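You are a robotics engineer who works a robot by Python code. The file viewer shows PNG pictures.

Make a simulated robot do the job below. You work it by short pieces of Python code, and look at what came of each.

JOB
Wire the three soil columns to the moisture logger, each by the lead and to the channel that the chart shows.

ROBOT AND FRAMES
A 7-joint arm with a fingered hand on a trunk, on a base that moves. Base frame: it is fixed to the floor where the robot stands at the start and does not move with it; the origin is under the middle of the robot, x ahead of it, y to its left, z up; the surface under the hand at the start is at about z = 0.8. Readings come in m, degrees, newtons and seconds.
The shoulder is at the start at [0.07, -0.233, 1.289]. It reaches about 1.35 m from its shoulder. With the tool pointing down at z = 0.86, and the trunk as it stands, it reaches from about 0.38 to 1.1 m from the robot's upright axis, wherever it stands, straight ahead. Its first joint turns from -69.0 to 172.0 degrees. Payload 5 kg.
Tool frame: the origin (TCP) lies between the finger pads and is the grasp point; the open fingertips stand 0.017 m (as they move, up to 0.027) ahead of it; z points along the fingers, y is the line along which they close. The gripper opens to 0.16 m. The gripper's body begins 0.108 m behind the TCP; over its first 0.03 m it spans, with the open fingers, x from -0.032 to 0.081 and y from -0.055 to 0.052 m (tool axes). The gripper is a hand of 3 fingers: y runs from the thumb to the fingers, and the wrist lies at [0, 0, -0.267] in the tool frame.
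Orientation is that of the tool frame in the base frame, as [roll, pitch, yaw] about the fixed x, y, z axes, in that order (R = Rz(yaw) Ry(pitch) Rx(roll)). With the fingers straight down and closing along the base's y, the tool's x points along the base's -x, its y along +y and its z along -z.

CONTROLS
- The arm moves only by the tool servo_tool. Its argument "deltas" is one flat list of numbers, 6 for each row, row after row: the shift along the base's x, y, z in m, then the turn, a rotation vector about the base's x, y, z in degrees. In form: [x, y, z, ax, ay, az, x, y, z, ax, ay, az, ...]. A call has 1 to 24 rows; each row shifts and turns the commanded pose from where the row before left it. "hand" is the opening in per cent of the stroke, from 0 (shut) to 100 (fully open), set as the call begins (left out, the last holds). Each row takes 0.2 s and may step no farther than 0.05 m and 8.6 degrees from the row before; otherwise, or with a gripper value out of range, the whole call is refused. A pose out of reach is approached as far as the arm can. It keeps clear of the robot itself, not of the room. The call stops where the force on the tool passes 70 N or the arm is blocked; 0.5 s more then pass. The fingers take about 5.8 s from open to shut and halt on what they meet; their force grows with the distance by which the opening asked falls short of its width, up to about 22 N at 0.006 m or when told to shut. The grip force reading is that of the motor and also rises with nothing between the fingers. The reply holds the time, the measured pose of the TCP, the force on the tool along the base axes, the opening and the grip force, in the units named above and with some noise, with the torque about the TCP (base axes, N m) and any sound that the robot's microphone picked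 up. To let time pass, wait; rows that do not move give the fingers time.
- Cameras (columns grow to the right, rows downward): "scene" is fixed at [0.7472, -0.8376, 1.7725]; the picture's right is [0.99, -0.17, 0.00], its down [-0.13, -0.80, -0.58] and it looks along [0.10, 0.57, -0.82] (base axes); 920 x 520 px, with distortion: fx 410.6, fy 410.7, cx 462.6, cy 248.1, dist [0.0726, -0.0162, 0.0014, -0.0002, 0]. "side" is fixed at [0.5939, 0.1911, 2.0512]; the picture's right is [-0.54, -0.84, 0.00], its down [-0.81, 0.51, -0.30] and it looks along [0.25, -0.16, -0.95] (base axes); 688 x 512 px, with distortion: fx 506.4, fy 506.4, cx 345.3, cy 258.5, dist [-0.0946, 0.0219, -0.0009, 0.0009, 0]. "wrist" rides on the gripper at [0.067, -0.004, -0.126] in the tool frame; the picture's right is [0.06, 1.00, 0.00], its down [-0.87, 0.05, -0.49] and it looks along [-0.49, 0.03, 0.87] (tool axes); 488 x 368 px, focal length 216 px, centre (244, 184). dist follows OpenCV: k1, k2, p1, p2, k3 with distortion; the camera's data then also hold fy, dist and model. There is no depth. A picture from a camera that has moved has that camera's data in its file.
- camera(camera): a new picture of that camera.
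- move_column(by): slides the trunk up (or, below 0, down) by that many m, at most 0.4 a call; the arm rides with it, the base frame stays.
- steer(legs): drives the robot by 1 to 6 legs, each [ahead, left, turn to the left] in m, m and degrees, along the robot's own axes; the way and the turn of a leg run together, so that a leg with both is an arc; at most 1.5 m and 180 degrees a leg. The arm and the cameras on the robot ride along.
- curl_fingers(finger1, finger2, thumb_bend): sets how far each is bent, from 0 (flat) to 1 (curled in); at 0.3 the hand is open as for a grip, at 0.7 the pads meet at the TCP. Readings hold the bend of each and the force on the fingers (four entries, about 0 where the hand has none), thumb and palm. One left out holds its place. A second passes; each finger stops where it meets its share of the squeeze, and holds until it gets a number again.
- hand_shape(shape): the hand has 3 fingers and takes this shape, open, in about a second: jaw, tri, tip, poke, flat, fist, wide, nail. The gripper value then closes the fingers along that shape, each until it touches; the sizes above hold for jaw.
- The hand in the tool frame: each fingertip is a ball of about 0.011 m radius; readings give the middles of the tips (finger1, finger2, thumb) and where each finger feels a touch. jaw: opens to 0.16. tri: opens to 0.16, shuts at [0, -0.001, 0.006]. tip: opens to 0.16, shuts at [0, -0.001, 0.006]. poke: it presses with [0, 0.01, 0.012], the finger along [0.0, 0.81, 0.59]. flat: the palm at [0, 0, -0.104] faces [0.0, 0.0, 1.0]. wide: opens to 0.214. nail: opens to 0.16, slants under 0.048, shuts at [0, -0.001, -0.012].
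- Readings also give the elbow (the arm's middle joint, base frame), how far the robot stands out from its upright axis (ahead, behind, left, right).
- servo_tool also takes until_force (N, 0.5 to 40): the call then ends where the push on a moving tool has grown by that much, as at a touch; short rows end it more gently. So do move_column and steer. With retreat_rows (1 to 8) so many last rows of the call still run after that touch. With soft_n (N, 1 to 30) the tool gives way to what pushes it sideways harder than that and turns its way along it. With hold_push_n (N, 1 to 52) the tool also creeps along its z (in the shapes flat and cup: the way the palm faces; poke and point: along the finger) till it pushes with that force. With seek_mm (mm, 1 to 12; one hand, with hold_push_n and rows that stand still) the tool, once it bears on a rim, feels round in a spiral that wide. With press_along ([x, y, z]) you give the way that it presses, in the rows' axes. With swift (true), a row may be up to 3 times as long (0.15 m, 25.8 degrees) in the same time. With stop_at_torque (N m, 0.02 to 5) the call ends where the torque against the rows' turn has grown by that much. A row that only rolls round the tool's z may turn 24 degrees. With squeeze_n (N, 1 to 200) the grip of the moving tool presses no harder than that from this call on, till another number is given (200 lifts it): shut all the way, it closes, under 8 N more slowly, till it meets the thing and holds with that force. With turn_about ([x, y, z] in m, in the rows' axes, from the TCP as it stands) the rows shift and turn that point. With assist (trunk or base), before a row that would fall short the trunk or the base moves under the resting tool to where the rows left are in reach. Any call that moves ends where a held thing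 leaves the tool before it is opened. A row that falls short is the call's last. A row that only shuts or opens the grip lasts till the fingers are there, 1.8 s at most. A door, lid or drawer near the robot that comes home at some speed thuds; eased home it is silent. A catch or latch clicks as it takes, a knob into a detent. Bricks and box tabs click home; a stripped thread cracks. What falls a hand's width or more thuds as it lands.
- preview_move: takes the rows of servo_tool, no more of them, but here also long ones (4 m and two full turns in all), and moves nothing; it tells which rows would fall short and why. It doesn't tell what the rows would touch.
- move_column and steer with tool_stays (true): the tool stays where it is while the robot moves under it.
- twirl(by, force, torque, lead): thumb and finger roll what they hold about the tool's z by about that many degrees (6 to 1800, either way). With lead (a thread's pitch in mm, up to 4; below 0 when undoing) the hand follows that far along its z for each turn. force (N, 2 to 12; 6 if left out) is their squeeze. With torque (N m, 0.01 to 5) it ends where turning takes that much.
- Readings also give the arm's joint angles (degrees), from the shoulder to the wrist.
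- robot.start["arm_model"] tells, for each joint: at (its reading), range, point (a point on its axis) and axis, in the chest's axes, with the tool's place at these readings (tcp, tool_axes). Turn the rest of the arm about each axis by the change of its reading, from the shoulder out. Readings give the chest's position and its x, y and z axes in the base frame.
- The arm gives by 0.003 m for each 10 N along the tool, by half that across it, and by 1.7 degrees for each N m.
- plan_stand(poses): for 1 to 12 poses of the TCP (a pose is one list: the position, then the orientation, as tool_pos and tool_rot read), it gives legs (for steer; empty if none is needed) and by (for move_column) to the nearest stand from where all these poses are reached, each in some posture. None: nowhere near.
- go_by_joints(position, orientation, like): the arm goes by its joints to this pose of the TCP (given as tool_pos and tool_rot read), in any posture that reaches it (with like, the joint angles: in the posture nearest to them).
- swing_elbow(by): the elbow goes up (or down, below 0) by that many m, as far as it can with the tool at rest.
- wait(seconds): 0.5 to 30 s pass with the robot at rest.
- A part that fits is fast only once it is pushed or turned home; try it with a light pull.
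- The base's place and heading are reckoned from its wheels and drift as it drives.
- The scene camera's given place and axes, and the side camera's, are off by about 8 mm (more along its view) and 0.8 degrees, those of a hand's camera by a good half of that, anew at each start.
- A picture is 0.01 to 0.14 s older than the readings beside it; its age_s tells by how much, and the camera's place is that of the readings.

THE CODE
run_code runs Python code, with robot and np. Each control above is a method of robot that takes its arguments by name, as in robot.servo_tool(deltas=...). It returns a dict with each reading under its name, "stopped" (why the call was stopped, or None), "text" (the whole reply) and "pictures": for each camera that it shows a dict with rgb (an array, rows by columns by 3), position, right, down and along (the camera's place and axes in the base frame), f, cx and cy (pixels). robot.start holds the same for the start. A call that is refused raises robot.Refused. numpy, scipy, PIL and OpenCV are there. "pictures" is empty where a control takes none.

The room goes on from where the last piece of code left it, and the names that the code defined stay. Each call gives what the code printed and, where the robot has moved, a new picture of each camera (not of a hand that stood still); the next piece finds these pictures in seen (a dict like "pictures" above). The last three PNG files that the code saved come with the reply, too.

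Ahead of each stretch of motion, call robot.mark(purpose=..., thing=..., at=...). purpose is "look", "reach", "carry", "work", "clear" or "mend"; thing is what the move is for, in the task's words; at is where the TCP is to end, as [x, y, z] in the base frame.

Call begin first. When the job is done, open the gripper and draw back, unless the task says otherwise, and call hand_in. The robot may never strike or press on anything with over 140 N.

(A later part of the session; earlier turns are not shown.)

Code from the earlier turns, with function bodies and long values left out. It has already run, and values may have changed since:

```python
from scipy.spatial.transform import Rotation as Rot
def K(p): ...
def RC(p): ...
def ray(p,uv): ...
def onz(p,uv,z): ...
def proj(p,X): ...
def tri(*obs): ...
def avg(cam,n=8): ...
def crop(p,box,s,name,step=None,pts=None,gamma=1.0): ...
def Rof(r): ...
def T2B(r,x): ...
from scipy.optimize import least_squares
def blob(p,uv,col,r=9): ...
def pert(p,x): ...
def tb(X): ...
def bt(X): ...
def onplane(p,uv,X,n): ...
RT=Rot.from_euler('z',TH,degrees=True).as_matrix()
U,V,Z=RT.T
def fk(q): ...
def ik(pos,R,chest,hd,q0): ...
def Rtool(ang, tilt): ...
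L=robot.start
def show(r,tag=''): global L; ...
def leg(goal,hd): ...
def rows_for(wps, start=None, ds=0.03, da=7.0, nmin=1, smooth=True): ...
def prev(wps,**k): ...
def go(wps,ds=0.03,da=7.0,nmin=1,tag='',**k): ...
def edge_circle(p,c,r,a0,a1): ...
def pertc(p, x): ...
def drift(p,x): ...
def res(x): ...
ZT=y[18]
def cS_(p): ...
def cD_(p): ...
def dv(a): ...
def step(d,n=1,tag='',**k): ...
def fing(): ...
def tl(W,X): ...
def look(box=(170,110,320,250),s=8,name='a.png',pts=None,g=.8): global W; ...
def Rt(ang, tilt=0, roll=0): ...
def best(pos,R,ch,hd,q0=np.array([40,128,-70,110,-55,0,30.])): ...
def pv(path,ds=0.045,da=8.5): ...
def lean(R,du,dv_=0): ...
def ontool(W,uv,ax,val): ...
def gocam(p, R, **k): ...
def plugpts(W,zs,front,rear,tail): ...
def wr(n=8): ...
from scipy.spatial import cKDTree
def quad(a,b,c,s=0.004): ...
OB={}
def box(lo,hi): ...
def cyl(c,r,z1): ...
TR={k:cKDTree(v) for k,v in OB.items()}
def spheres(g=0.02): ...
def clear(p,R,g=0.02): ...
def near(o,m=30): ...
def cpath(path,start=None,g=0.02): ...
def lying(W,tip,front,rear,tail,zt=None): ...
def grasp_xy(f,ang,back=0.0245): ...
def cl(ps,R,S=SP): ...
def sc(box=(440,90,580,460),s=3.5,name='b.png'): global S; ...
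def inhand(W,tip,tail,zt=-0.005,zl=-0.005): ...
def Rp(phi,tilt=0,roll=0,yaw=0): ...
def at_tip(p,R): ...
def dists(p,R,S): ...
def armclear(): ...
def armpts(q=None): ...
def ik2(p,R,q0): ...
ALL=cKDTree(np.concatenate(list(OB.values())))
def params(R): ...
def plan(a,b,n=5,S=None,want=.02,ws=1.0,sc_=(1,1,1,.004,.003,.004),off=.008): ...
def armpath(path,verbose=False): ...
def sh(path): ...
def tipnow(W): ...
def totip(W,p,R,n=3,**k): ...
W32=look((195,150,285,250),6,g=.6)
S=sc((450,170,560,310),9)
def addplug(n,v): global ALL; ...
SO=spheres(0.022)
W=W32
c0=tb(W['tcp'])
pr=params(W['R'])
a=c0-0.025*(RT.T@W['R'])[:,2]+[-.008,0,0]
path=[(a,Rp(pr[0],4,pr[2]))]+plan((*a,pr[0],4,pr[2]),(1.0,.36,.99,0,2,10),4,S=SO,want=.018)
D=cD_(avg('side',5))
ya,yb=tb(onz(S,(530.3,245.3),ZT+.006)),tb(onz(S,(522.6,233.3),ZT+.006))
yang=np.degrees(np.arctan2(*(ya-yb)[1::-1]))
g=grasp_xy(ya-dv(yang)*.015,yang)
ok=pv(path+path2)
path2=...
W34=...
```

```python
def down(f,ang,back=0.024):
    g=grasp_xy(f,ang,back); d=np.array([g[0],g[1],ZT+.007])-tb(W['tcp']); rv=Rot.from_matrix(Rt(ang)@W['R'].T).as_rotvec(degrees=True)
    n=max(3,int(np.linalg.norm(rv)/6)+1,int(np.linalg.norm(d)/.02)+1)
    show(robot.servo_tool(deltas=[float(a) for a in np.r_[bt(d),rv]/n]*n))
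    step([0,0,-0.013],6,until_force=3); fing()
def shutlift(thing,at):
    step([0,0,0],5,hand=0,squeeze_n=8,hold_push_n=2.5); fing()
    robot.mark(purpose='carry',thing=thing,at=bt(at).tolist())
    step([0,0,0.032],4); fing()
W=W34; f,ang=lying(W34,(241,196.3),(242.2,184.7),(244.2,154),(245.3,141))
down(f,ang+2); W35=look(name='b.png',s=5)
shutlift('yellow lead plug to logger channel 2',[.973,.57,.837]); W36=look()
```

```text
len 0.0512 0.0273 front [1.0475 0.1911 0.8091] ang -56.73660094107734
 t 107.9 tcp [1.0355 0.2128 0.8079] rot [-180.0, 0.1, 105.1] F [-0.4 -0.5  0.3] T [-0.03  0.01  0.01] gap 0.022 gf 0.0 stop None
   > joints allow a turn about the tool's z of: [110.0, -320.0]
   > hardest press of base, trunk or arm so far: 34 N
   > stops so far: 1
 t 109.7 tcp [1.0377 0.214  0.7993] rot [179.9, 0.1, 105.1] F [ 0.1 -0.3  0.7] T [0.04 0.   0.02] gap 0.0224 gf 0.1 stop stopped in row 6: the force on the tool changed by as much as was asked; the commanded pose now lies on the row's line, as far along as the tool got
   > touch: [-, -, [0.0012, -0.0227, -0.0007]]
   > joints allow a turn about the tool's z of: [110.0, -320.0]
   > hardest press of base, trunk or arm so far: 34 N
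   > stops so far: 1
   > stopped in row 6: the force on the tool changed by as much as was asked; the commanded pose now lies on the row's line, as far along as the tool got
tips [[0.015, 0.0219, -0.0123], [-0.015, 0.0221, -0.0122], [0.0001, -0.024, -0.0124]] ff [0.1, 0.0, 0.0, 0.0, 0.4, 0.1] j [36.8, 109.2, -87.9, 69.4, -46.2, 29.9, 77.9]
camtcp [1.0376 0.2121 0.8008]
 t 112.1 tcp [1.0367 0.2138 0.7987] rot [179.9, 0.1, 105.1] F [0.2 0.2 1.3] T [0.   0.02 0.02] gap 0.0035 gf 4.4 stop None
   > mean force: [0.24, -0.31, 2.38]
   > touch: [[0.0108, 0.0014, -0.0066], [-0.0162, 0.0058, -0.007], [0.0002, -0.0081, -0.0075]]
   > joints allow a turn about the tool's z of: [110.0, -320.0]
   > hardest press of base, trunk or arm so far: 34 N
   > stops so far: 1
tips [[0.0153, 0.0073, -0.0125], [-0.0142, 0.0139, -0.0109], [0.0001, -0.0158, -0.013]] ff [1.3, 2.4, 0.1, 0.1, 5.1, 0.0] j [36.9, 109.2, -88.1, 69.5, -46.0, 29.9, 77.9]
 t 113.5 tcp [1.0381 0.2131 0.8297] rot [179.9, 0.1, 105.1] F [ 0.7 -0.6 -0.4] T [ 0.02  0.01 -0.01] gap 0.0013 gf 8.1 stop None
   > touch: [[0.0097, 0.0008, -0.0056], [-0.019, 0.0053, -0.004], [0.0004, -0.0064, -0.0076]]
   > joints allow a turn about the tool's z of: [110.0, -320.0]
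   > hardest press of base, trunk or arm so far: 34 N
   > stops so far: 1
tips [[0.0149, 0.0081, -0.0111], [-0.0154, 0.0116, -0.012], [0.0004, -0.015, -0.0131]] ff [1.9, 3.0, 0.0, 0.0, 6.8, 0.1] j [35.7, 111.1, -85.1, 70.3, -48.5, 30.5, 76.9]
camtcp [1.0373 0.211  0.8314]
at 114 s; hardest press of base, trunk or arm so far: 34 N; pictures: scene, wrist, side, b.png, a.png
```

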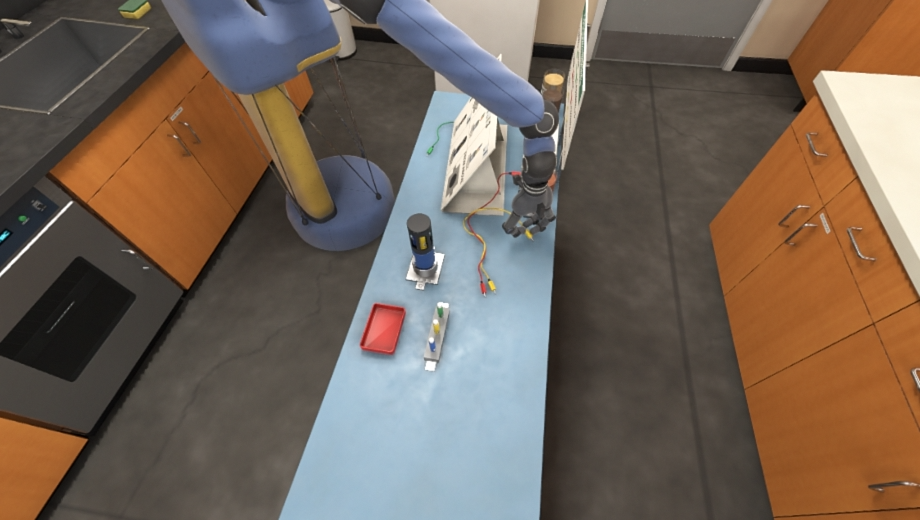

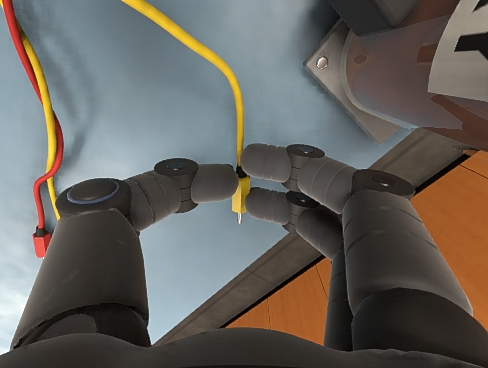

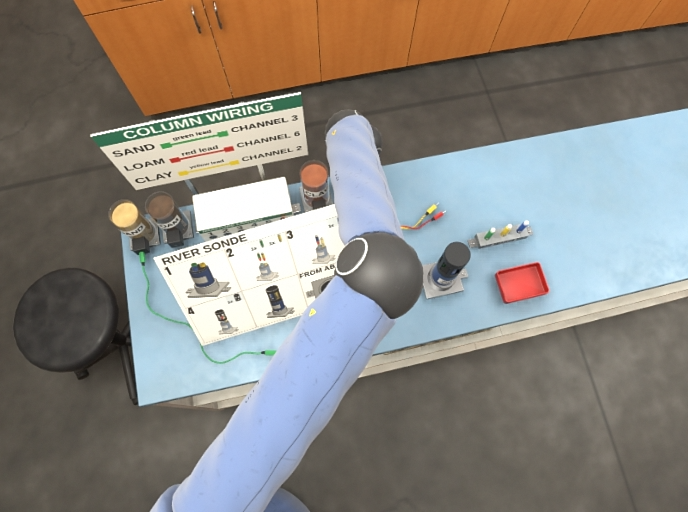

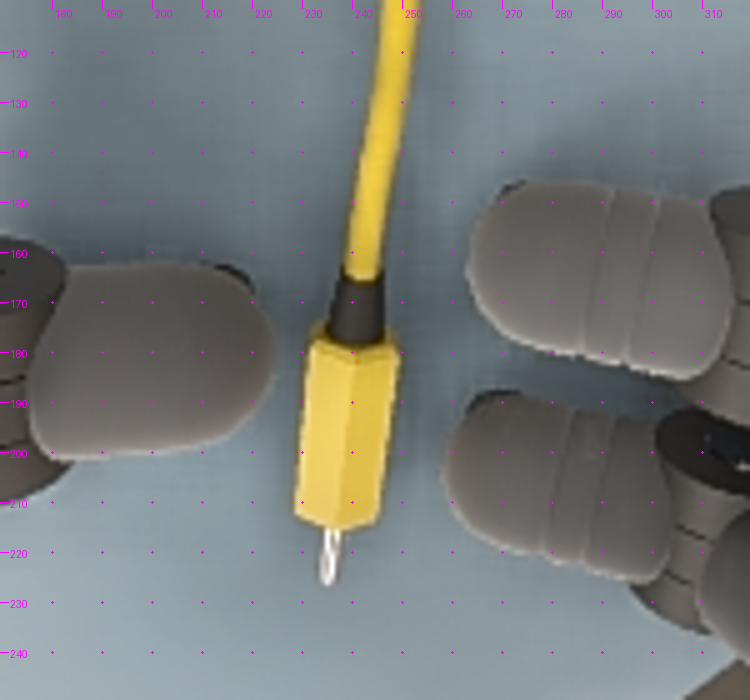

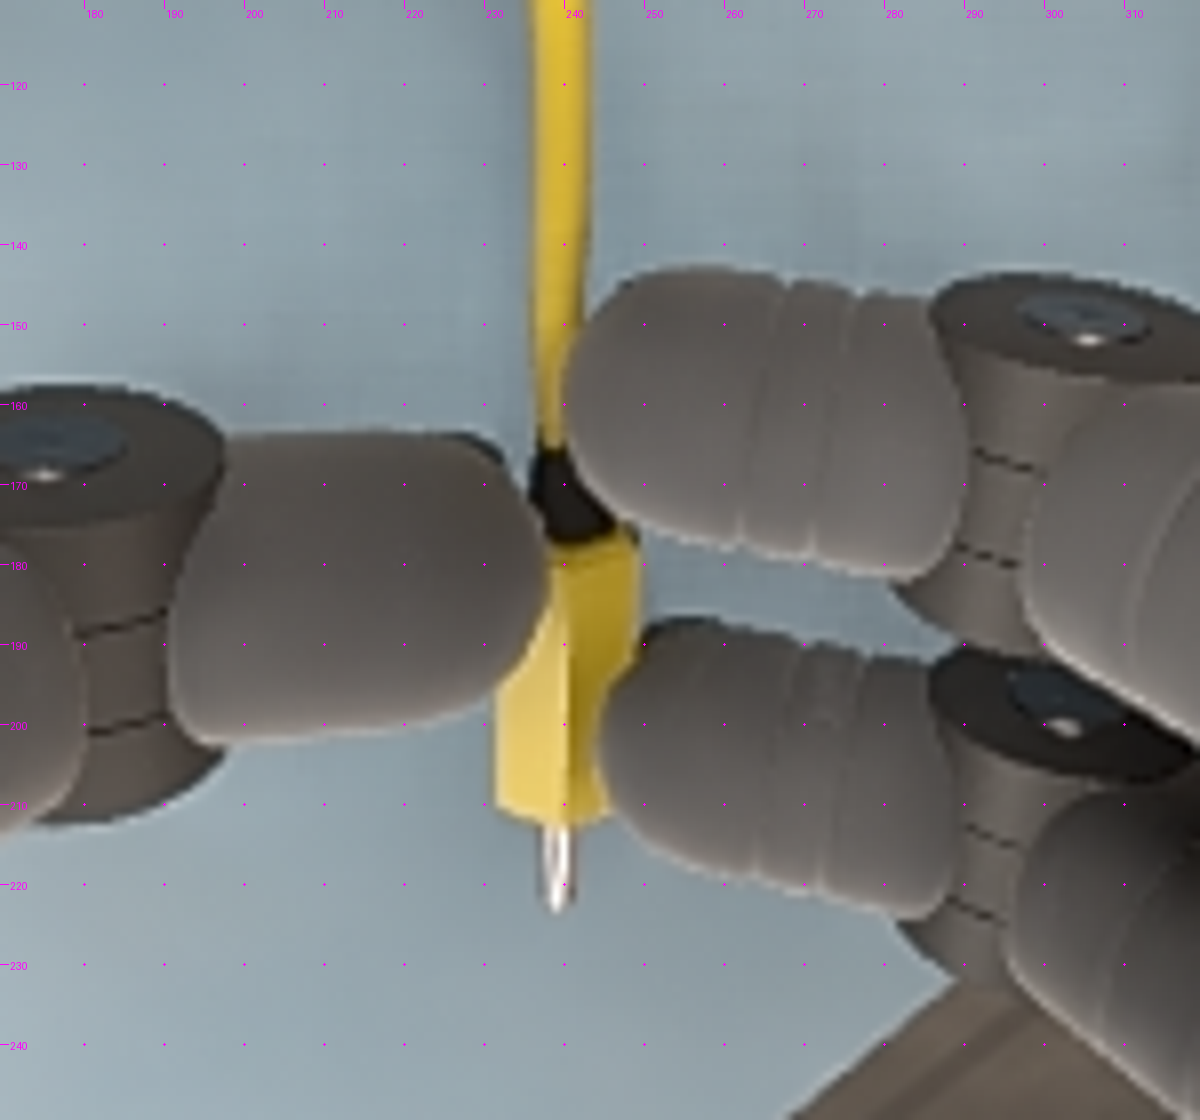

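```python
tipT,phi=inhand(W36,(239,223.7),(239.5,164.5))
SP=np.r_[spheres(0.002),[[*tipT,.002,0]],[[0,0,-.36,.047,3]]]
CH={6:.4225,3:.533,2:.5695}
for rl in (-10,0,8):
    print(rl,near(clear(*at_tip((.989,CH[2],.847),Rp(phi,8,rl)),.002),25),near(clear(*at_tip((.996,CH[2],.844),Rp(phi,0,rl)),.002),25),near(clear(*at_tip((1.013,CH[2],.844),Rp(phi,0,rl)),.002),25))
p1,R1=at_tip((.989,CH[2],.847),Rp(phi,8,0))
for a in [(1.0,.42,.985,15,2,0),(1.0,.42,.985,20,2,20)]:
    pa=plan(a,(*p1,phi,8,0),5,want=.018); pa=[(np.array(a[:3]),Rp(*a[3:]))]+pa
    cpath(pa[1:],start=(bt(pa[0][0]),pa[0][1]),g=.002); armpath([((1.01,.2,.96),Rt(-30)),((1.0,.27,.985),Rt(0))]+pa,True)
```

```text
tip [-0.0394 -0.0005 -0.005 ] tail [ 0.009 -0.003 -0.005] phi -3.0263228858806936 len 0.048419810792746876
-10 {'sign': (10, 'cam'), 'g2': (22, 'finger'), 'logger': (13, 'finger')} {'sign': (7, 'cam'), 'g2': (23, 'finger'), 'logger': (13, 'finger')} {'sign': (22, 'cam'), 'logger': (-3, 'finger')}
0 {'sign': (10, 'cam'), 'g2': (19, 'finger'), 'logger': (13, 'finger')} {'sign': (8, 'cam'), 'g2': (15, 'cam'), 'logger': (13, 'finger')} {'sign': (22, 'cam'), 'g2': (23, 'cam'), 'logger': (-4, 'finger')}
8 {'sign': (12, 'cam'), 'g2': (12, 'cam'), 'logger': (12, 'finger')} {'sign': (9, 'cam'), 'g2': (-3, 'cam'), 'logger': (13, 'finger')} {'sign': (24, 'cam'), 'g2': (11, 'cam'), 'logger': (-4, 'finger')}
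[[ 1.0063  0.4299  0.9654  7.7967 -0.551   6.1497]
 [ 1.012   0.4505  0.9524  2.2767 -0.7396 10.6127]
 [ 1.0103  0.4965  0.9426  0.6454  4.1098 12.3133]
 [ 0.9678  0.5638  0.885   2.804   8.6248 11.8879]
 [ 0.9405  0.5803  0.8501  0.8609 12.4208  6.4172]
 [ 0.9494  0.5721  0.8475 -3.0263  8.      0.    ]]
   sign (9, 'cam', [0.984, 0.538, 0.907])
   g2 (10, 'finger', [0.942, 0.579, 0.85])
   chart (27, 'palm', [1.01, 0.496, 0.943])
   logger (-1, 'finger', [0.98, 0.544, 0.902])
forearm axis to (chart,sign): [(110, 144), (112, 151), (116, 165), (121, 179), (128, 194), (138, 210), (149, 225), (162, 241), (164, 247), (165, 250), (167, 253), (169, 257), (172, 261), (176, 265), (177, 266), (177, 268), (177, 269), (176, 270), (176, 271), (176, 272), (175, 273), (174, 271), (169, 263), (161, 254), (149, 246), (138, 245), (126, 245), (119, 239), (116, 228), (114, 217), (113, 206), (113, 195), (114, 183), (117, 170), (121, 159), (131, 155), (136, 153)] end q [  3. 114. -44. 102. -51.  22.  60.]
[[ 0.9939  0.444   0.963  16.3297  3.3417 16.3601]
 [ 0.9937  0.4657  0.9459 13.1078  5.0691 12.2873]
 [ 0.9975  0.4894  0.9336 10.1067  6.1175  8.6627]
 [ 0.9906  0.5251  0.9133  6.5585  6.4783  7.0452]
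 [ 0.9455  0.5543  0.8461  2.0551 10.5281  4.754 ]
 [ 0.9494  0.5721  0.8475 -3.0263  8.      0.    ]]
   sign (9, 'cam', [0.985, 0.528, 0.905])
   g2 (17, 'finger', [0.946, 0.555, 0.846])
   logger (-2, 'finger', [0.98, 0.532, 0.898])
forearm axis to (chart,sign): [(110, 144), (112, 151), (116, 164), (120, 178), (128, 193), (137, 208), (148, 224), (160, 240), (164, 246), (165, 249), (166, 253), (169, 256), (172, 260), (176, 264), (175, 266), (173, 268), (170, 268), (167, 268), (164, 267), (161, 266), (158, 263), (155, 260), (150, 253), (143, 245), (134, 240), (126, 237), (120, 231), (118, 224), (116, 213), (116, 199), (117, 184), (121, 169), (125, 154), (132, 154), (136, 153)] end q [  4. 114. -44. 102. -51.  22.  60.]
at 114 s; hardest press of base, trunk or arm so far: 34 N; pictures: none, as the robot has not moved
```

```python
def planz(a,b,S=None,want=.018,dz=.0125,ws=1.0,off=.015,init=None,sc_=(1,1,1,.002,.003,.002)):
    S=SP[:-1] if S is None else S
    a,b=np.array(a,float),np.array(b,float); sc_=np.array(sc_); n=int(abs(a[2]-b[2])/dz); X0=np.linspace(a,b,n+2)[1:-1]; fr=[0,1,3,4,5]
    if init is not None: X0=X0+np.outer(np.sin(np.linspace(0,np.pi,n+2)[1:-1]),init)
    cache={}
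    def one(q):
        k=q.tobytes()
        if k not in cache:
            R=Rp(*q[3:]); d=dists(q[:3],R,S); r=[max(0,want-d[S[:,4]==j].min())**2/want*6 for j in range(5)]
            j5=q[:3]-.36*(RT.T@R)[:,2]-[off,0,0]; dj=min(TR['chart'].query(j5)[0],TR['sign'].query(j5)[0]); r.append(max(0,.102-dj)**2/.02*12); cache[k]=r
        return cache[k]
    def full(x):
        X=X0.copy(); X[:,fr]=x.reshape(n,5)/sc_[fr]; return np.r_[[a],X,[b]]
    def f(x):
        X=full(x); r=sum((one(q) for q in np.r_[X[1:-1],(X[1:]+X[:-1])/2]),[])
        return np.r_[r,(np.diff(X,2,axis=0)*sc_).ravel()*1.0*ws,(np.diff(X,axis=0)*sc_).ravel()*.3*ws]
    s=least_squares(f,(X0*sc_)[:,fr].ravel(),max_nfev=30); X=full(s.x); print(X,s.cost); return X
def topath(X): return [(np.array(q[:3]),Rp(*q[3:])) for q in X]
pre=[((1.02,.198,.88),Rt(-50)),((1.005,.205,.96),Rt(-25)),((1.0,.27,.985),Rt(0))]
res_={}
for nm,a,init in [('pos',(1.0,.50,.985,20,2,0),(0,0,0,25,5,0)),('neg',(1.0,.50,.985,-10,2,0),(0,0,0,-25,5,0))]:
    X=planz(a,(*p1,phi,8,0),init=init,off=.025); res_[nm]=X; pa=topath(X)
    cpath(pa[1:],start=(bt(pa[0][0]),pa[0][1]),g=.002); armpath(pre+pa); print('pin',min(dists(p,R,SP[-2:-1])[0] for p,R in pa))
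```

```text
[[ 1.      0.5     0.985  20.      2.      0.    ]
 [ 0.9954  0.5066  0.9725 24.9414  3.9521  0.0006]
 [ 0.9908  0.5131  0.96   29.3097  5.7901 -0.0001]
 [ 0.9862  0.5196  0.9475 32.589   7.4172 -0.0138]
 [ 0.9816  0.5259  0.935  34.4305  8.7686 -0.0502]
 [ 0.9776  0.5339  0.9225 34.6709  9.6618  0.1026]
 [ 0.9725  0.5487  0.91   31.8718  9.3635  1.3864]
 [ 0.9699  0.5573  0.8975 20.1286 10.7718  4.7902]
 [ 0.9567  0.55    0.885  17.4793 12.5712  1.312 ]
 [ 0.9486  0.5565  0.8725 15.0365 13.6249  0.8462]
 [ 0.9478  0.5684  0.86    7.0123 12.3431  0.9212]
 [ 0.9494  0.5721  0.8475 -3.0263  8.      0.    ]] 0.025943704262536813
   sign (7, 'cam', [0.96, 0.552, 0.888])
   g2 (17, 'finger', [0.948, 0.569, 0.859])
   chart (32, 'wrist', [0.966, 0.555, 0.894])
   logger (6, 'thumb', [0.971, 0.554, 0.902])
forearm axis to (chart,sign): [110 144] end q [  4. 114. -44. 102. -51.  22.  60.]
pin 0.003782231534995759
[[  1.       0.5      0.985  -10.       2.       0.    ]
 [  0.9951   0.5064   0.9725 -16.3553   3.988   -0.052 ]
 [  0.9901   0.5126   0.96   -22.2424   5.8682  -0.1193]
 [  0.9863   0.5188   0.9475 -27.1434   7.3601  -0.0591]
 [  0.986    0.5268   0.935  -30.2448   7.9482   0.2879]
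 [  0.988    0.5393   0.9225 -30.5244   7.512    0.6392]
 [  0.9829   0.5569   0.91   -27.5906   7.877    1.428 ]
 [  0.9555   0.5727   0.8975 -19.9431  13.3072   8.4431]
 [  0.9496   0.5771   0.885  -10.8268  13.81    13.2069]
 [  0.9473   0.5752   0.8725  -6.0516  13.8395   9.9945]
 [  0.9457   0.5731   0.86    -3.3233  13.5909   4.24  ]
 [  0.9494   0.5721   0.8475  -3.0263   8.       0.    ]] 0.01339292639232569
   sign (6, 'cam', [0.954, 0.573, 0.895])
   g2 (19, 'finger', [0.946, 0.573, 0.861])
   chart (32, 'wrist', [0.958, 0.571, 0.899])
   logger (0, 'finger', [0.965, 0.567, 0.902])
forearm axis to (chart,sign): [101 144] end q [  6. 113. -45. 102. -53.  22.  59.]
pin 0.005103732131549207
at 114 s; hardest press of base, trunk or arm so far: 34 N; pictures: none, as the robot has not moved
```

```python
for nm,a,init in [('L',(1.0,.50,.985,20,2,30),(0,.02,0,15,5,35)),('L2',(1.0,.40,.985,20,2,35),(0,-.05,0,15,5,35)),('R',(1.0,.55,.985,-15,2,-25),(0,.02,0,-15,5,-35))]:
    X=planz(a,(*p1,phi,8,0),init=init,off=.01 if nm[0]=='L' else .03,ws=.45); res_[nm]=X; pa=topath(X)
    cpath(pa[1:],start=(bt(pa[0][0]),pa[0][1]),g=.002); armpath(pre+pa); print('pin',min(dists(p,R,SP[-2:-1])[0] for p,R in pa)); pv(pre+pa)
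```

```text
[[ 1.      0.5     0.985  20.      2.     30.    ]
 [ 0.9954  0.5122  0.9725 22.1315  3.9505 37.1327]
 [ 0.9907  0.5239  0.96   23.9259  5.7342 43.5011]
 [ 0.9861  0.5347  0.9475 25.0852  7.4323 48.2853]
 [ 0.9814  0.5444  0.935  25.0305  8.5628 50.7204]
 [ 0.9809  0.5576  0.9225 20.9495  7.18   48.276 ]
 [ 0.9763  0.5707  0.91   25.6242 11.165  47.145 ]
 [ 0.9725  0.5657  0.8975 18.4261  9.6835 42.366 ]
 [ 0.97    0.5658  0.885  10.7173  7.6954 33.4227]
 [ 0.9469  0.5813  0.8725 10.3467 10.6339 24.6072]
 [ 0.9474  0.5727  0.86    3.6914 11.3581 13.6444]
 [ 0.9494  0.5721  0.8475 -3.0263  8.      0.    ]] 0.016278302500631107
   sign (9, 'cam', [0.947, 0.581, 0.872])
   g2 (10, 'finger', [0.947, 0.581, 0.872])
   logger (6, 'finger', [0.978, 0.566, 0.914])
   loam (11, 'palm', [0.976, 0.571, 0.91])
forearm axis to (chart,sign): [110 144] end q [ -2. 117. -43. 103. -46.  24.  62.]
pin 0.004081761840812622
every row is in reach
[[ 1.      0.4     0.985  20.      2.     35.    ]
 [ 0.9953  0.4016  0.9725 22.1338  3.9251 41.6745]
 [ 0.9911  0.4044  0.96   24.2158  5.6597 47.5123]
 [ 0.9886  0.4096  0.9475 26.0067  7.371  52.1985]
 [ 0.9831  0.4172  0.935  25.6531  9.0058 54.6385]
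 [ 0.9811  0.4212  0.9225 20.8084  7.9431 52.2958]
 [ 0.9756  0.4416  0.91   23.4829 10.6198 51.9386]
 [ 0.9726  0.4667  0.8975 18.6515  9.6416 44.5638]
 [ 0.9701  0.493   0.885  12.7499  8.726  35.4995]
 [ 0.9454  0.5115  0.8725 10.1352 12.7359 26.8371]
 [ 0.9482  0.5445  0.86    3.87   11.2778 14.2627]
 [ 0.9494  0.5721  0.8475 -3.0263  8.      0.    ]] 0.01780672760696917
   sign (7, 'cam', [0.946, 0.511, 0.873])
   g2 (18, 'finger', [0.949, 0.57, 0.849])
   logger (6, 'finger', [0.979, 0.428, 0.918])
forearm axis to (chart,sign): [105 125] end q [  0. 116. -44. 103. -48.  23.  61.]
pin 0.0038292223232620623
every row is in reach
[[  1.       0.55     0.985  -15.       2.     -25.    ]
 [  0.9956   0.5575   0.9725 -18.3023   4.0704 -32.4726]
 [  0.993    0.5645   0.96   -21.6195   6.4839 -38.9613]
 [  0.9937   0.5717   0.9475 -23.7378   8.8886 -43.9386]
 [  0.9949   0.5831   0.935  -20.892    9.4576 -46.9414]
 [  0.9826   0.6013   0.9225 -11.6439   7.0187 -46.8704]
 [  0.9717   0.6142   0.91   -19.7391  12.5149 -49.5129]
 [  0.9688   0.6083   0.8975 -15.7934  10.3857 -41.6971]
 [  0.9445   0.5922   0.885  -11.0875  18.5201 -38.0339]
 [  0.9459   0.5857   0.8725  -4.6644  16.5616 -28.4509]
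 [  0.9443   0.5831   0.86    -2.6529  15.0431 -14.04  ]
 [  0.9494   0.5721   0.8475  -3.0263   8.       0.    ]] 0.01344470414466825
   sign (10, 'cam', [0.983, 0.601, 0.923])
   g2 (19, 'finger', [0.949, 0.573, 0.849])
   chart (31, 'wrist', [0.995, 0.582, 0.937])
   logger (4, 'finger', [0.969, 0.61, 0.9])
forearm axis to (chart,sign): [109 105] end q [ 25. 107. -53. 101. -66.  16.  54.]
pin 0.0034458920391042033
every row is in reach
at 114 s; hardest press of base, trunk or arm so far: 34 N; pictures: scene, wrist, side
```

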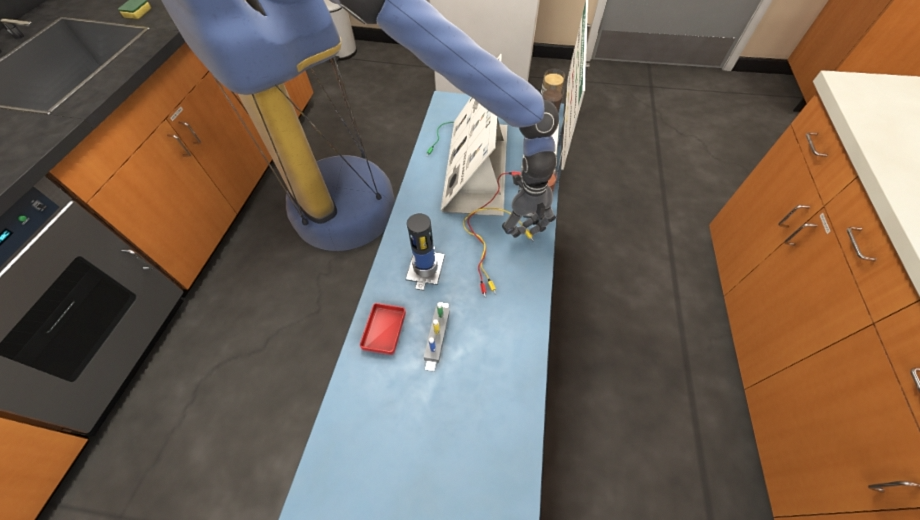

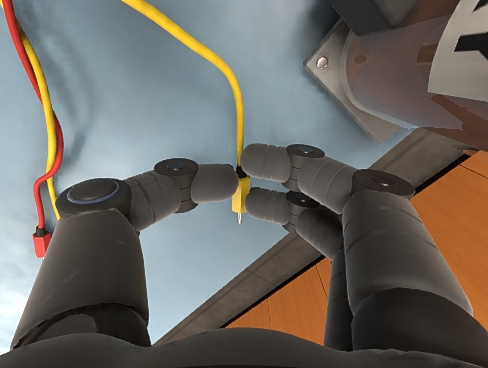

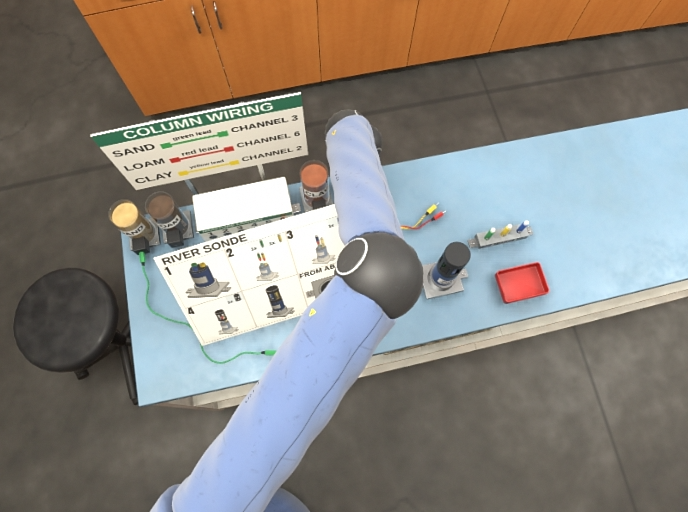

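```python
def sdbox(C,lo,hi):
    q=np.maximum(np.array(lo)-C,C-np.array(hi)); return np.linalg.norm(np.maximum(q,0),axis=1)+np.minimum(q.max(1),0)
def rebuild():
    global ALL2
    ALL2=cKDTree(np.concatenate([v for k,v in OB.items() if k!='logger']))
rebuild()
def dists(p,R,S):
    C=np.array(p)+S[:,:3]@(RT.T@R).T; d=np.minimum(ALL2.query(C,distance_upper_bound=.09)[0],C[:,2]-ZT); d=np.minimum(d,sdbox(C,(.9993,.395,.6),(1.1,.635,.9))); return np.minimum(d,.09)-S[:,3]
def pinclear(pa):
    _,P,R=rows_for(pa[1:],start=(bt(pa[0][0]),pa[0][1]),ds=.003,da=1); print('pin',min(dists(tb(p),r,SP[-2:-1])[0] for p,r in zip(P,R.as_matrix())))
for nm,a,init in [('U',(1.0,.50,.985,20,2,0),(-.02,0,0,25,5,0)),('L',(1.0,.48,.985,20,2,30),(-.02,.02,0,15,5,35)),('R',(1.0,.55,.985,-15,2,-25),(-.02,.02,0,-15,5,-35))]:
    X=planz(a,(*p1,phi,8,0),init=init,off=.01 if nm[0]=='L' else .028,ws=.45); res_[nm]=X; pa=topath(X)
    cpath(pa[1:],start=(bt(pa[0][0]),pa[0][1]),g=.002); armpath(pre+pa); pinclear(pa)
```

```text
[[ 1.      0.5     0.985  20.      2.      0.    ]
 [ 0.9856  0.5034  0.9725 27.5743  3.502   3.4983]
 [ 0.973   0.5074  0.96   34.6749  5.3064  7.4245]
 [ 0.9639  0.5127  0.9475 40.7563  7.6864 12.2079]
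 [ 0.9592  0.5197  0.935  44.9385 10.5367 17.9962]
 [ 0.9557  0.5282  0.9225 45.4814 12.587  23.9087]
 [ 0.9545  0.5376  0.91   41.4793 14.1216 28.6753]
 [ 0.9529  0.5477  0.8975 33.081  15.1303 30.7367]
 [ 0.9504  0.5583  0.885  23.8495 15.0913 28.3255]
 [ 0.9477  0.5661  0.8725 13.9299 14.6765 20.9464]
 [ 0.9449  0.571   0.86    3.3159 14.4089 10.6637]
 [ 0.9494  0.5721  0.8475 -3.0263  8.      0.    ]] 0.0008389395657497402
   sign (10, 'cam', [0.949, 0.572, 0.848])
   g2 (12, 'finger', [0.947, 0.567, 0.871])
   logger (13, 'finger', [0.949, 0.572, 0.848])
forearm axis to (chart,sign): [108 144] end q [ -1. 116. -43. 103. -47.  24.  61.]
pin 0.008299999999999976
[[ 1.      0.48    0.985  20.      2.     30.    ]
 [ 0.9909  0.4938  0.9725 22.0136  4.1163 37.0913]
 [ 0.9819  0.5081  0.96   23.2295  7.0812 43.795 ]
 [ 0.9735  0.5231  0.9475 23.0247 11.9368 49.147 ]
 [ 0.9615  0.5382  0.935  21.0653 17.2931 52.4748]
 [ 0.9514  0.5504  0.9225 19.2561 19.5162 52.7942]
 [ 0.9505  0.5573  0.91   18.8012 18.654  47.2954]
 [ 0.9498  0.561   0.8975 16.7261 15.8437 41.9497]
 [ 0.9484  0.5653  0.885  11.4768 13.7672 37.18  ]
 [ 0.9474  0.5706  0.8725  4.5798 12.708  31.401 ]
 [ 0.9459  0.5736  0.86    0.056  11.9782 21.1902]
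 [ 0.9494  0.5721  0.8475 -3.0263  8.      0.    ]] 0.0015204493942864413
   sign (10, 'cam', [0.949, 0.572, 0.848])
   g2 (11, 'finger', [0.948, 0.565, 0.885])
   logger (13, 'finger', [0.949, 0.572, 0.848])
   loam (21, 'palm', [0.951, 0.551, 0.921])
forearm axis to (chart,sign): [110 144] end q [ -2. 117. -43. 103. -45.  24.  62.]
pin 0.008299999999999976
[[  1.       0.55     0.985  -15.       2.     -25.    ]
 [  0.9906   0.5581   0.9725 -18.4716   4.2373 -32.0252]
 [  0.987    0.5631   0.96   -22.8435   7.8501 -37.7426]
 [  0.9883   0.5619   0.9475 -25.555   11.0654 -46.1113]
 [  0.9895   0.574    0.935  -20.2338  13.0754 -54.1002]
 [  0.9691   0.5944   0.9225 -11.3447  15.8282 -52.2554]
 [  0.9446   0.5962   0.91   -29.4049  24.277  -51.2886]
 [  0.95     0.5926   0.8975 -20.4546  20.1144 -47.9077]
 [  0.9481   0.5905   0.885   -9.3561  18.0322 -40.5119]
 [  0.9459   0.5866   0.8725  -4.7502  16.1727 -29.0847]
 [  0.9441   0.5813   0.86    -2.8322  14.9031 -14.2131]
 [  0.9494   0.5721   0.8475  -3.0263   8.       0.    ]] 0.004600388438446085
   sign (10, 'cam', [0.963, 0.595, 0.92])
   g2 (19, 'finger', [0.949, 0.573, 0.849])
   chart (31, 'wrist', [0.988, 0.563, 0.947])
   logger (12, 'finger', [0.95, 0.592, 0.897])
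forearm axis to (chart,sign): [110  98] end q [ 26. 107. -53. 101. -67.  16.  54.]
pin 0.0011595668000418079
at 114 s; hardest press of base, trunk or arm so far: 34 N; pictures: none, as the robot has not moved
```

```python
XU=res_['U']; pa=topath(XU); cpath(pre+pa[:1],g=.002)
if pv(pre+pa):
    go(sh(pre+pa[:1]),ds=.024,da=6.5); fing(); armclear(); W37=look(s=5); sc((450,110,570,310),6)
```

```text
sign (24, 'cam', [1.011, 0.202, 0.926])
   clay (16, 'finger', [1.038, 0.213, 0.83])
   table (27, 'thumb', [1.038, 0.213, 0.83])
every row is in reach
 t 118.1 tcp [0.9994 0.5009 0.9827] rot [179.1, -1.9, 179.7] F [-0.8 -0.3 -0.9] T [ 0.    0.   -0.01] gap 0.001 gf 8.0 stop None
   > touch: [[0.01, 0.0008, -0.0059], [-0.0196, 0.0048, -0.0056], [0.0016, -0.0059, -0.0064]]
   > joints allow a turn about the tool's z of: [150.0, -230.0]
   > hardest press of base, trunk or arm so far: 34 N
   > stops so far: 1
tips [[0.015, 0.007, -0.0114], [-0.0154, 0.0116, -0.012], [0.0004, -0.015, -0.0131]] ff [2.0, 2.9, 0.0, 0.0, 6.7, 0.0] j [10.0, 126.2, -50.9, 100.2, -47.8, 30.3, 31.5]
{'link-sign': 177, 'link-chart': 76, 'fore-sign': 234, 'fore-chart': 140}
camtcp [0.9985 0.5001 0.9853]
at 118 s; hardest press of base, trunk or arm so far: 34 N; pictures: scene, wrist, side, a.png, b.png
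```

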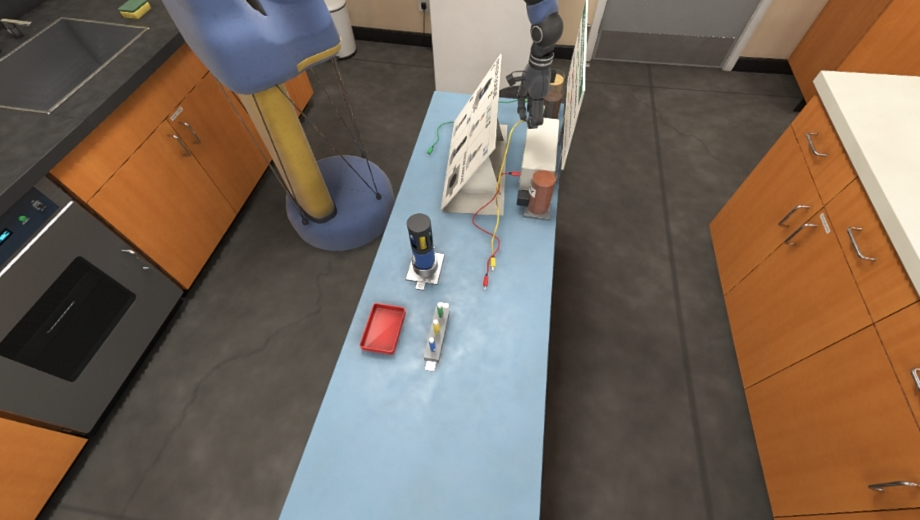

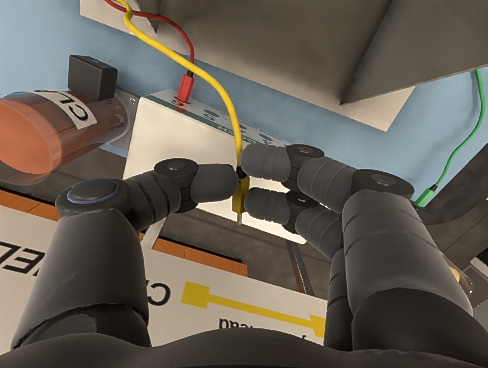

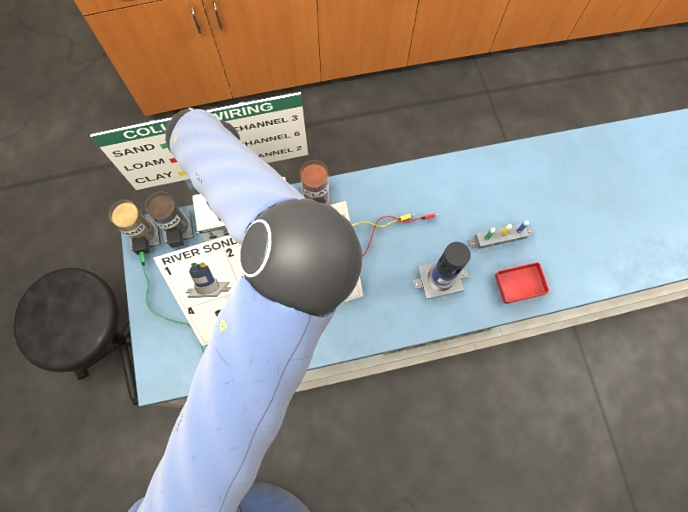

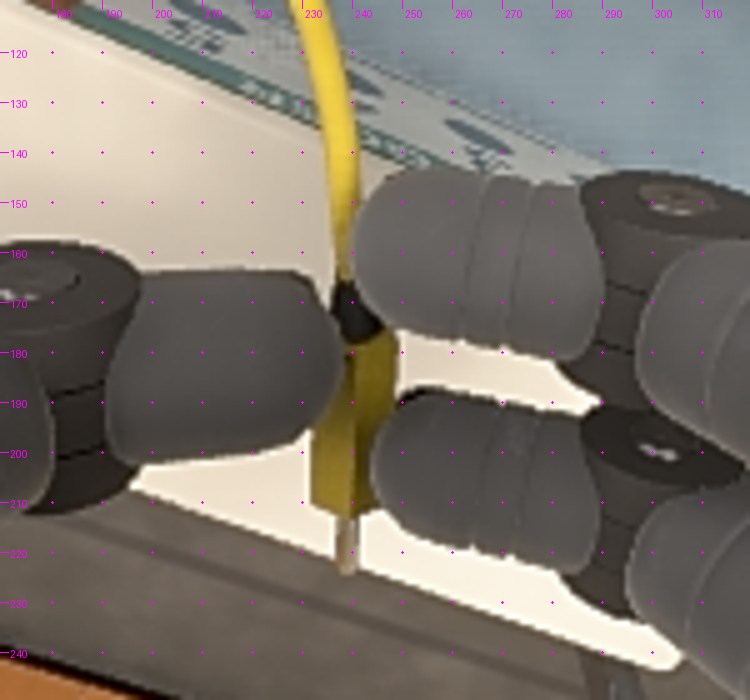

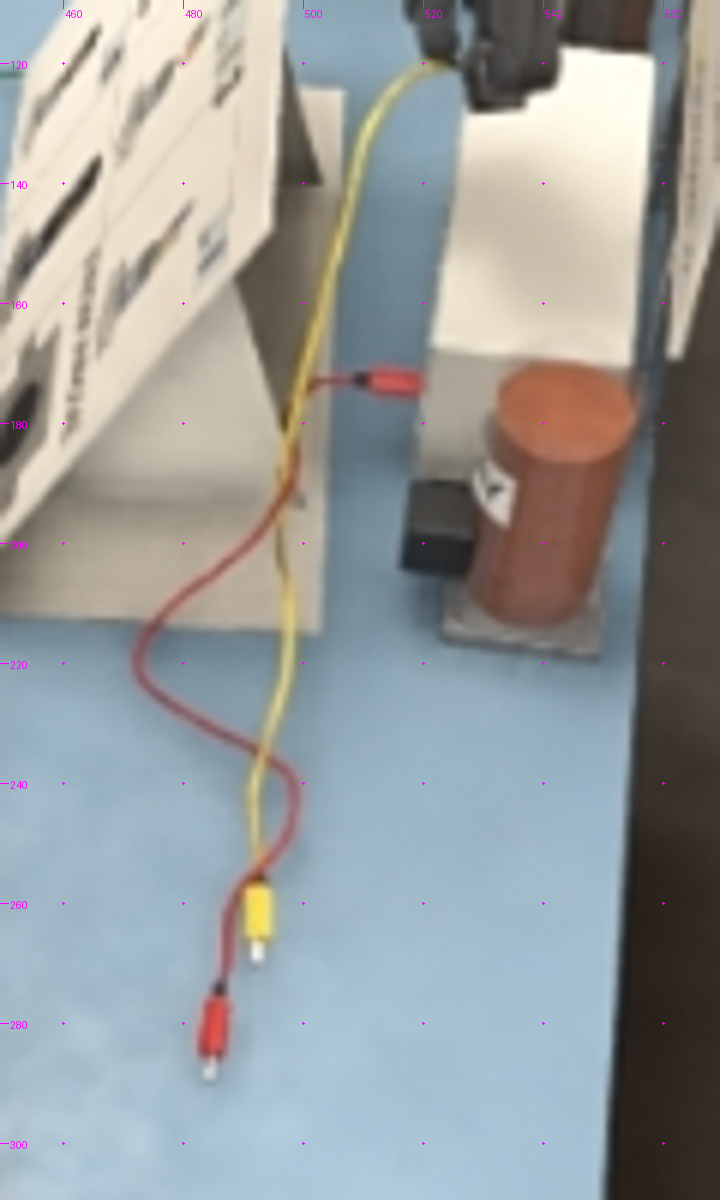

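```python
go(sh(pa[1:8]),ds=.012,da=3.5,until_force=6); armclear(); W38=look((150,140,350,330),5,'c.png')
if not L['stopped'] and 'leant' not in L['text']:
    go(sh(pa[8:]),ds=.01,da=4,until_force=6); armclear(); fing(); W39=look((170,140,310,290),8); sc((450,110,570,310),5)
```

```text
t 123.5 tcp [0.9506 0.5469 0.8951] rot [-161.7, -29.5, -167.5] F [-0.8  1.   0.6] T [ 0.03 -0.01  0.  ] gap 0.0009 gf 7.7 stop None
   > touch: [[0.0097, 0.0006, -0.0061], [-0.0177, 0.0043, -0.0047], [0.0009, -0.0059, -0.0057]]
   > joints allow a turn about the tool's z of: [150.0, -210.0]
   > hardest press of base, trunk or arm so far: 34 N
   > stops so far: 1
{'link-sign': 91, 'link-chart': 64, 'fore-sign': 124, 'fore-chart': 69}
camtcp [0.9522 0.5468 0.8977]
 t 127.2 tcp [0.9513 0.5734 0.8462] rot [-179.9, -8.0, 156.3] F [ 0.9 -0.7  0.7] T [-0.01 -0.04  0.02] gap 0.0008 gf 7.7 stop None
   > touch: [[0.0104, 0.0001, -0.0056], [-0.0176, 0.0043, -0.005], [0.0002, -0.005, -0.0055]]
   > joints allow a turn about the tool's z of: [120.0, -260.0]
   > hardest press of base, trunk or arm so far: 34 N
   > stops so far: 1
{'link-sign': 56, 'link-chart': 88, 'fore-sign': 106, 'fore-chart': 96}
tips [[0.015, 0.007, -0.0114], [-0.0154, 0.0116, -0.012], [0.0004, -0.015, -0.0131]] ff [1.9, 2.9, 0.0, 0.0, 6.5, 0.0] j [2.8, 115.6, -45.3, 103.5, -48.2, 22.8, 61.2]
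camtcp [0.9511 0.5727 0.8482]
at 127 s; hardest press of base, trunk or arm so far: 34 N; pictures: scene, wrist, side, c.png, a.png, b.png
```

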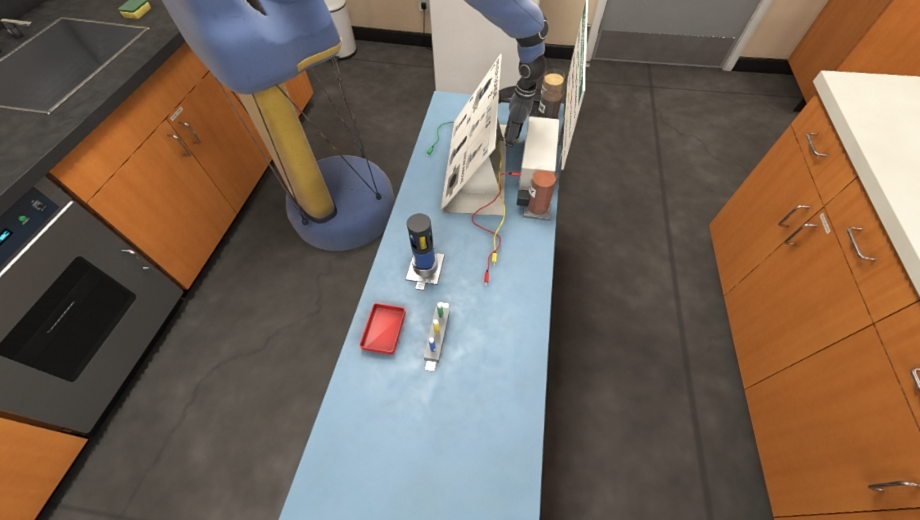

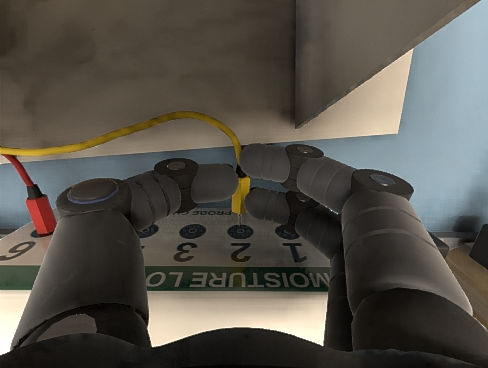

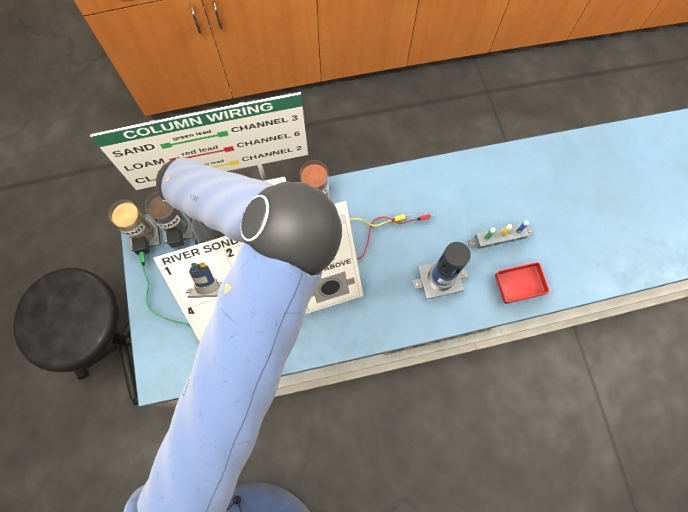

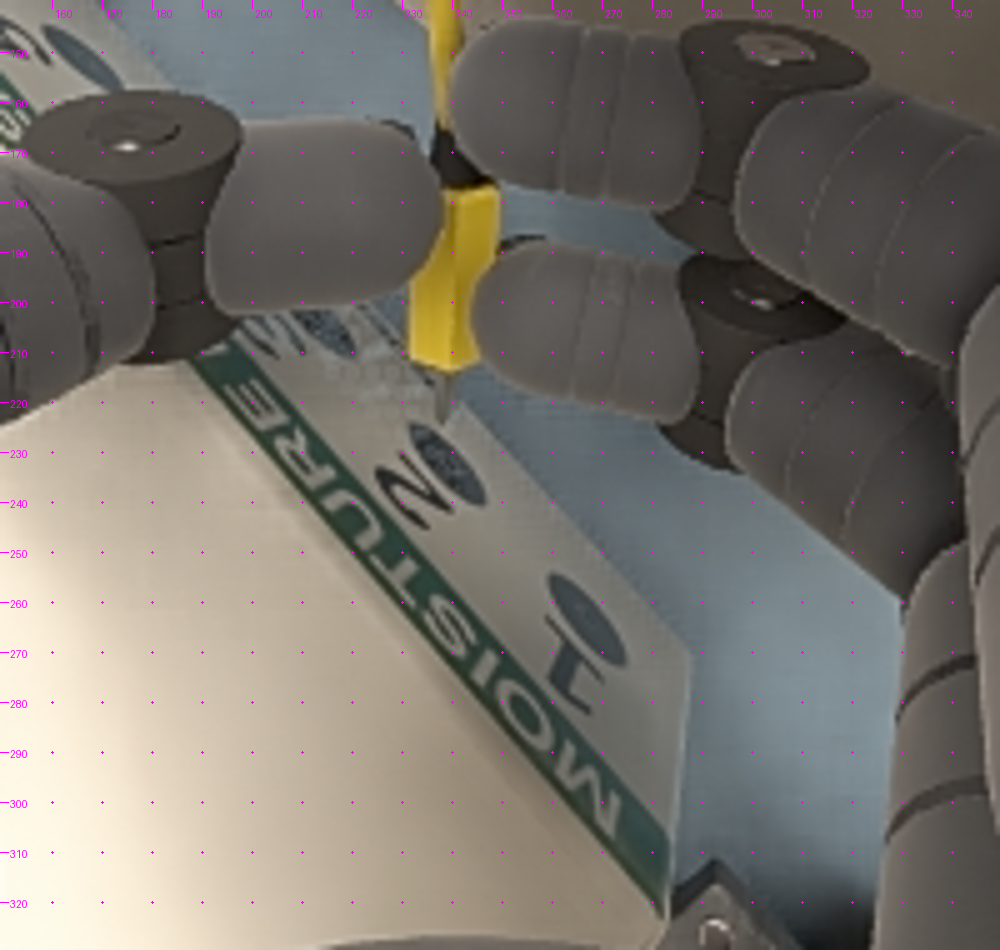

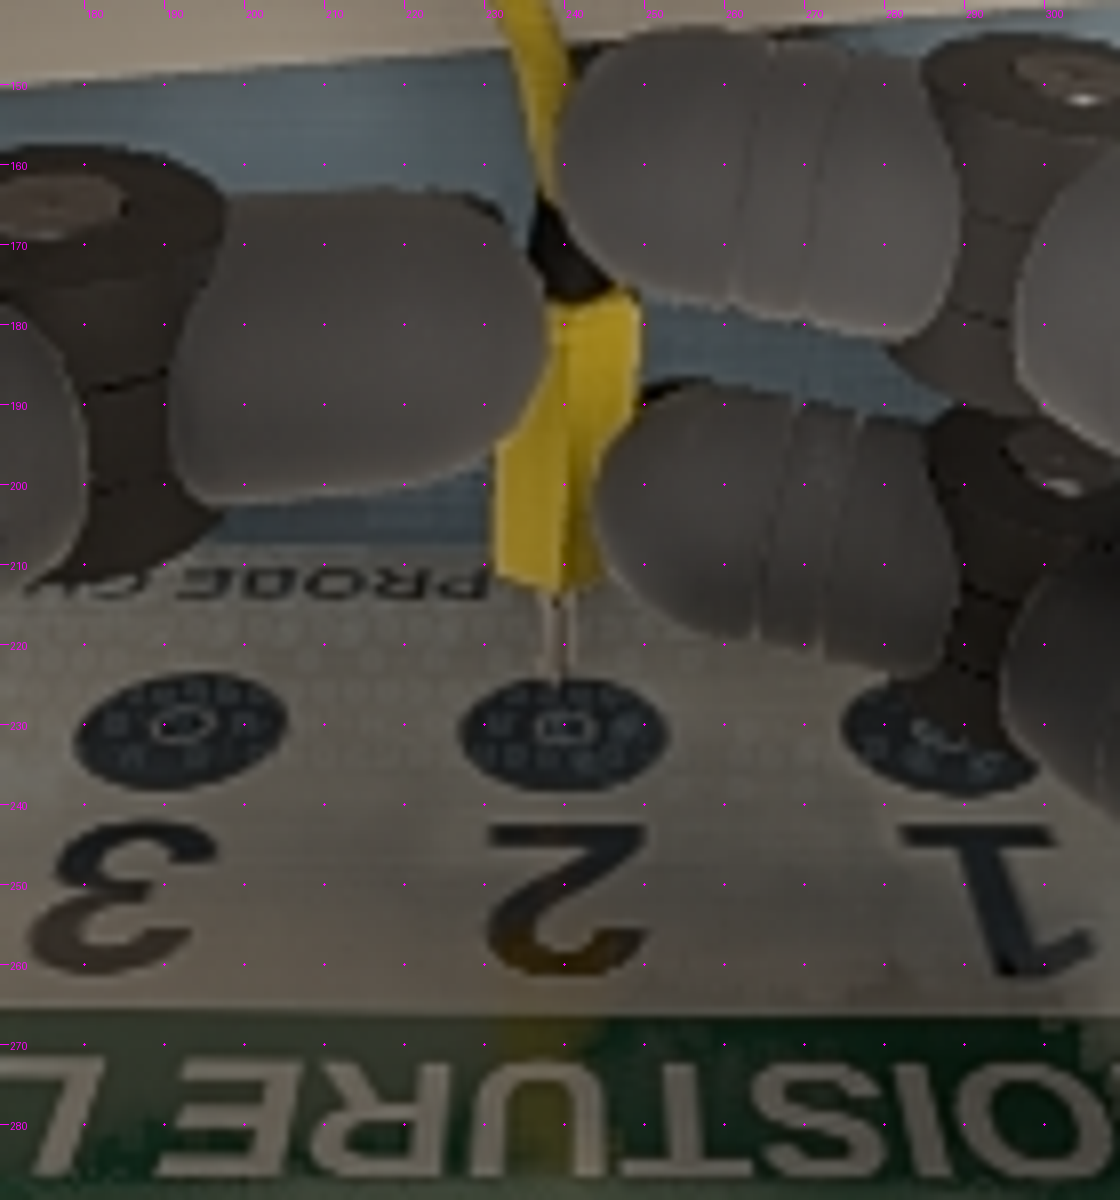

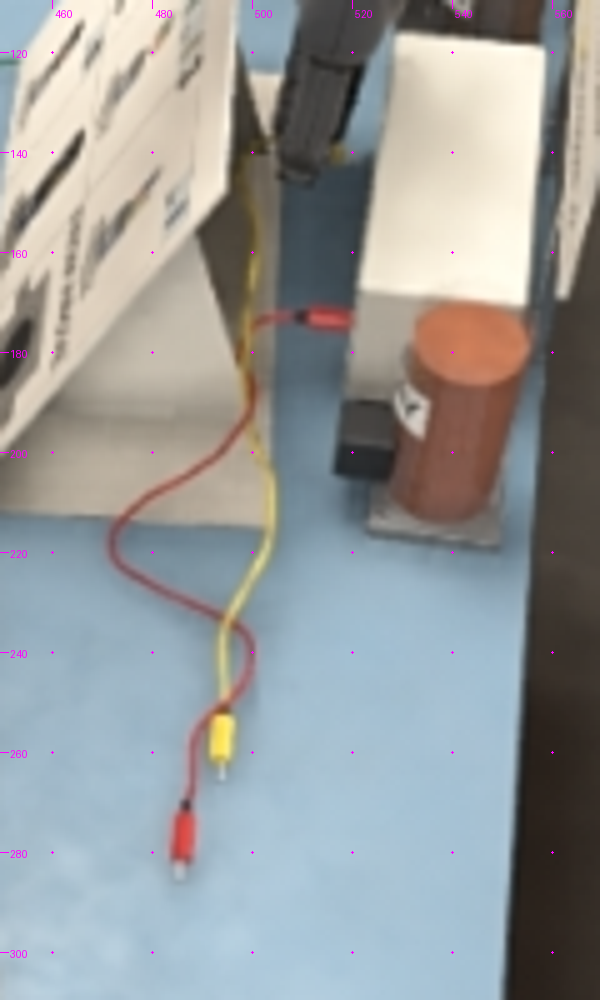

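```python
FACE=bt([.9993,0,0])
def hole(W,uv): return tb(onplane(W,uv,FACE,U))
tipT,phi=inhand(W39,(239,224.9),(239.7,164.3)); s2=hole(W39,(240.2,230.3)); print(s2,hole(W39,(192.3,229.8)),tipnow(W39))
totip(W39,s2-[.003,0,0],Rp(-1,1.5,0),4,until_force=4); W40=look((195,170,285,260),12,g=.6)
```

```text
tip [-0.0405 -0.0004 -0.005 ] tail [ 0.0091 -0.0029 -0.005 ] phi -2.8894727231908073 len 0.049717368385075116
[0.9993 0.5708 0.8433] [0.9993 0.5334 0.8431] [0.9918 0.5699 0.8475]
 t 128.7 tcp [0.9545 0.5719 0.8361] rot [-179.7, -1.3, 158.8] F [-0.2 -0.9 -0.1] T [0.02 0.03 0.01] gap 0.0008 gf 7.8 stop None
   > touch: [[0.0106, 0.0, -0.0054], [-0.0183, 0.0041, -0.0053], [0.0005, -0.0053, -0.0063]]
   > joints allow a turn about the tool's z of: [110.0, -260.0]
   > hardest press of base, trunk or arm so far: 34 N
   > stops so far: 1
camtcp [0.9549 0.5714 0.8395]
at 129 s; hardest press of base, trunk or arm so far: 34 N; pictures: scene, wrist, side, a.png
```

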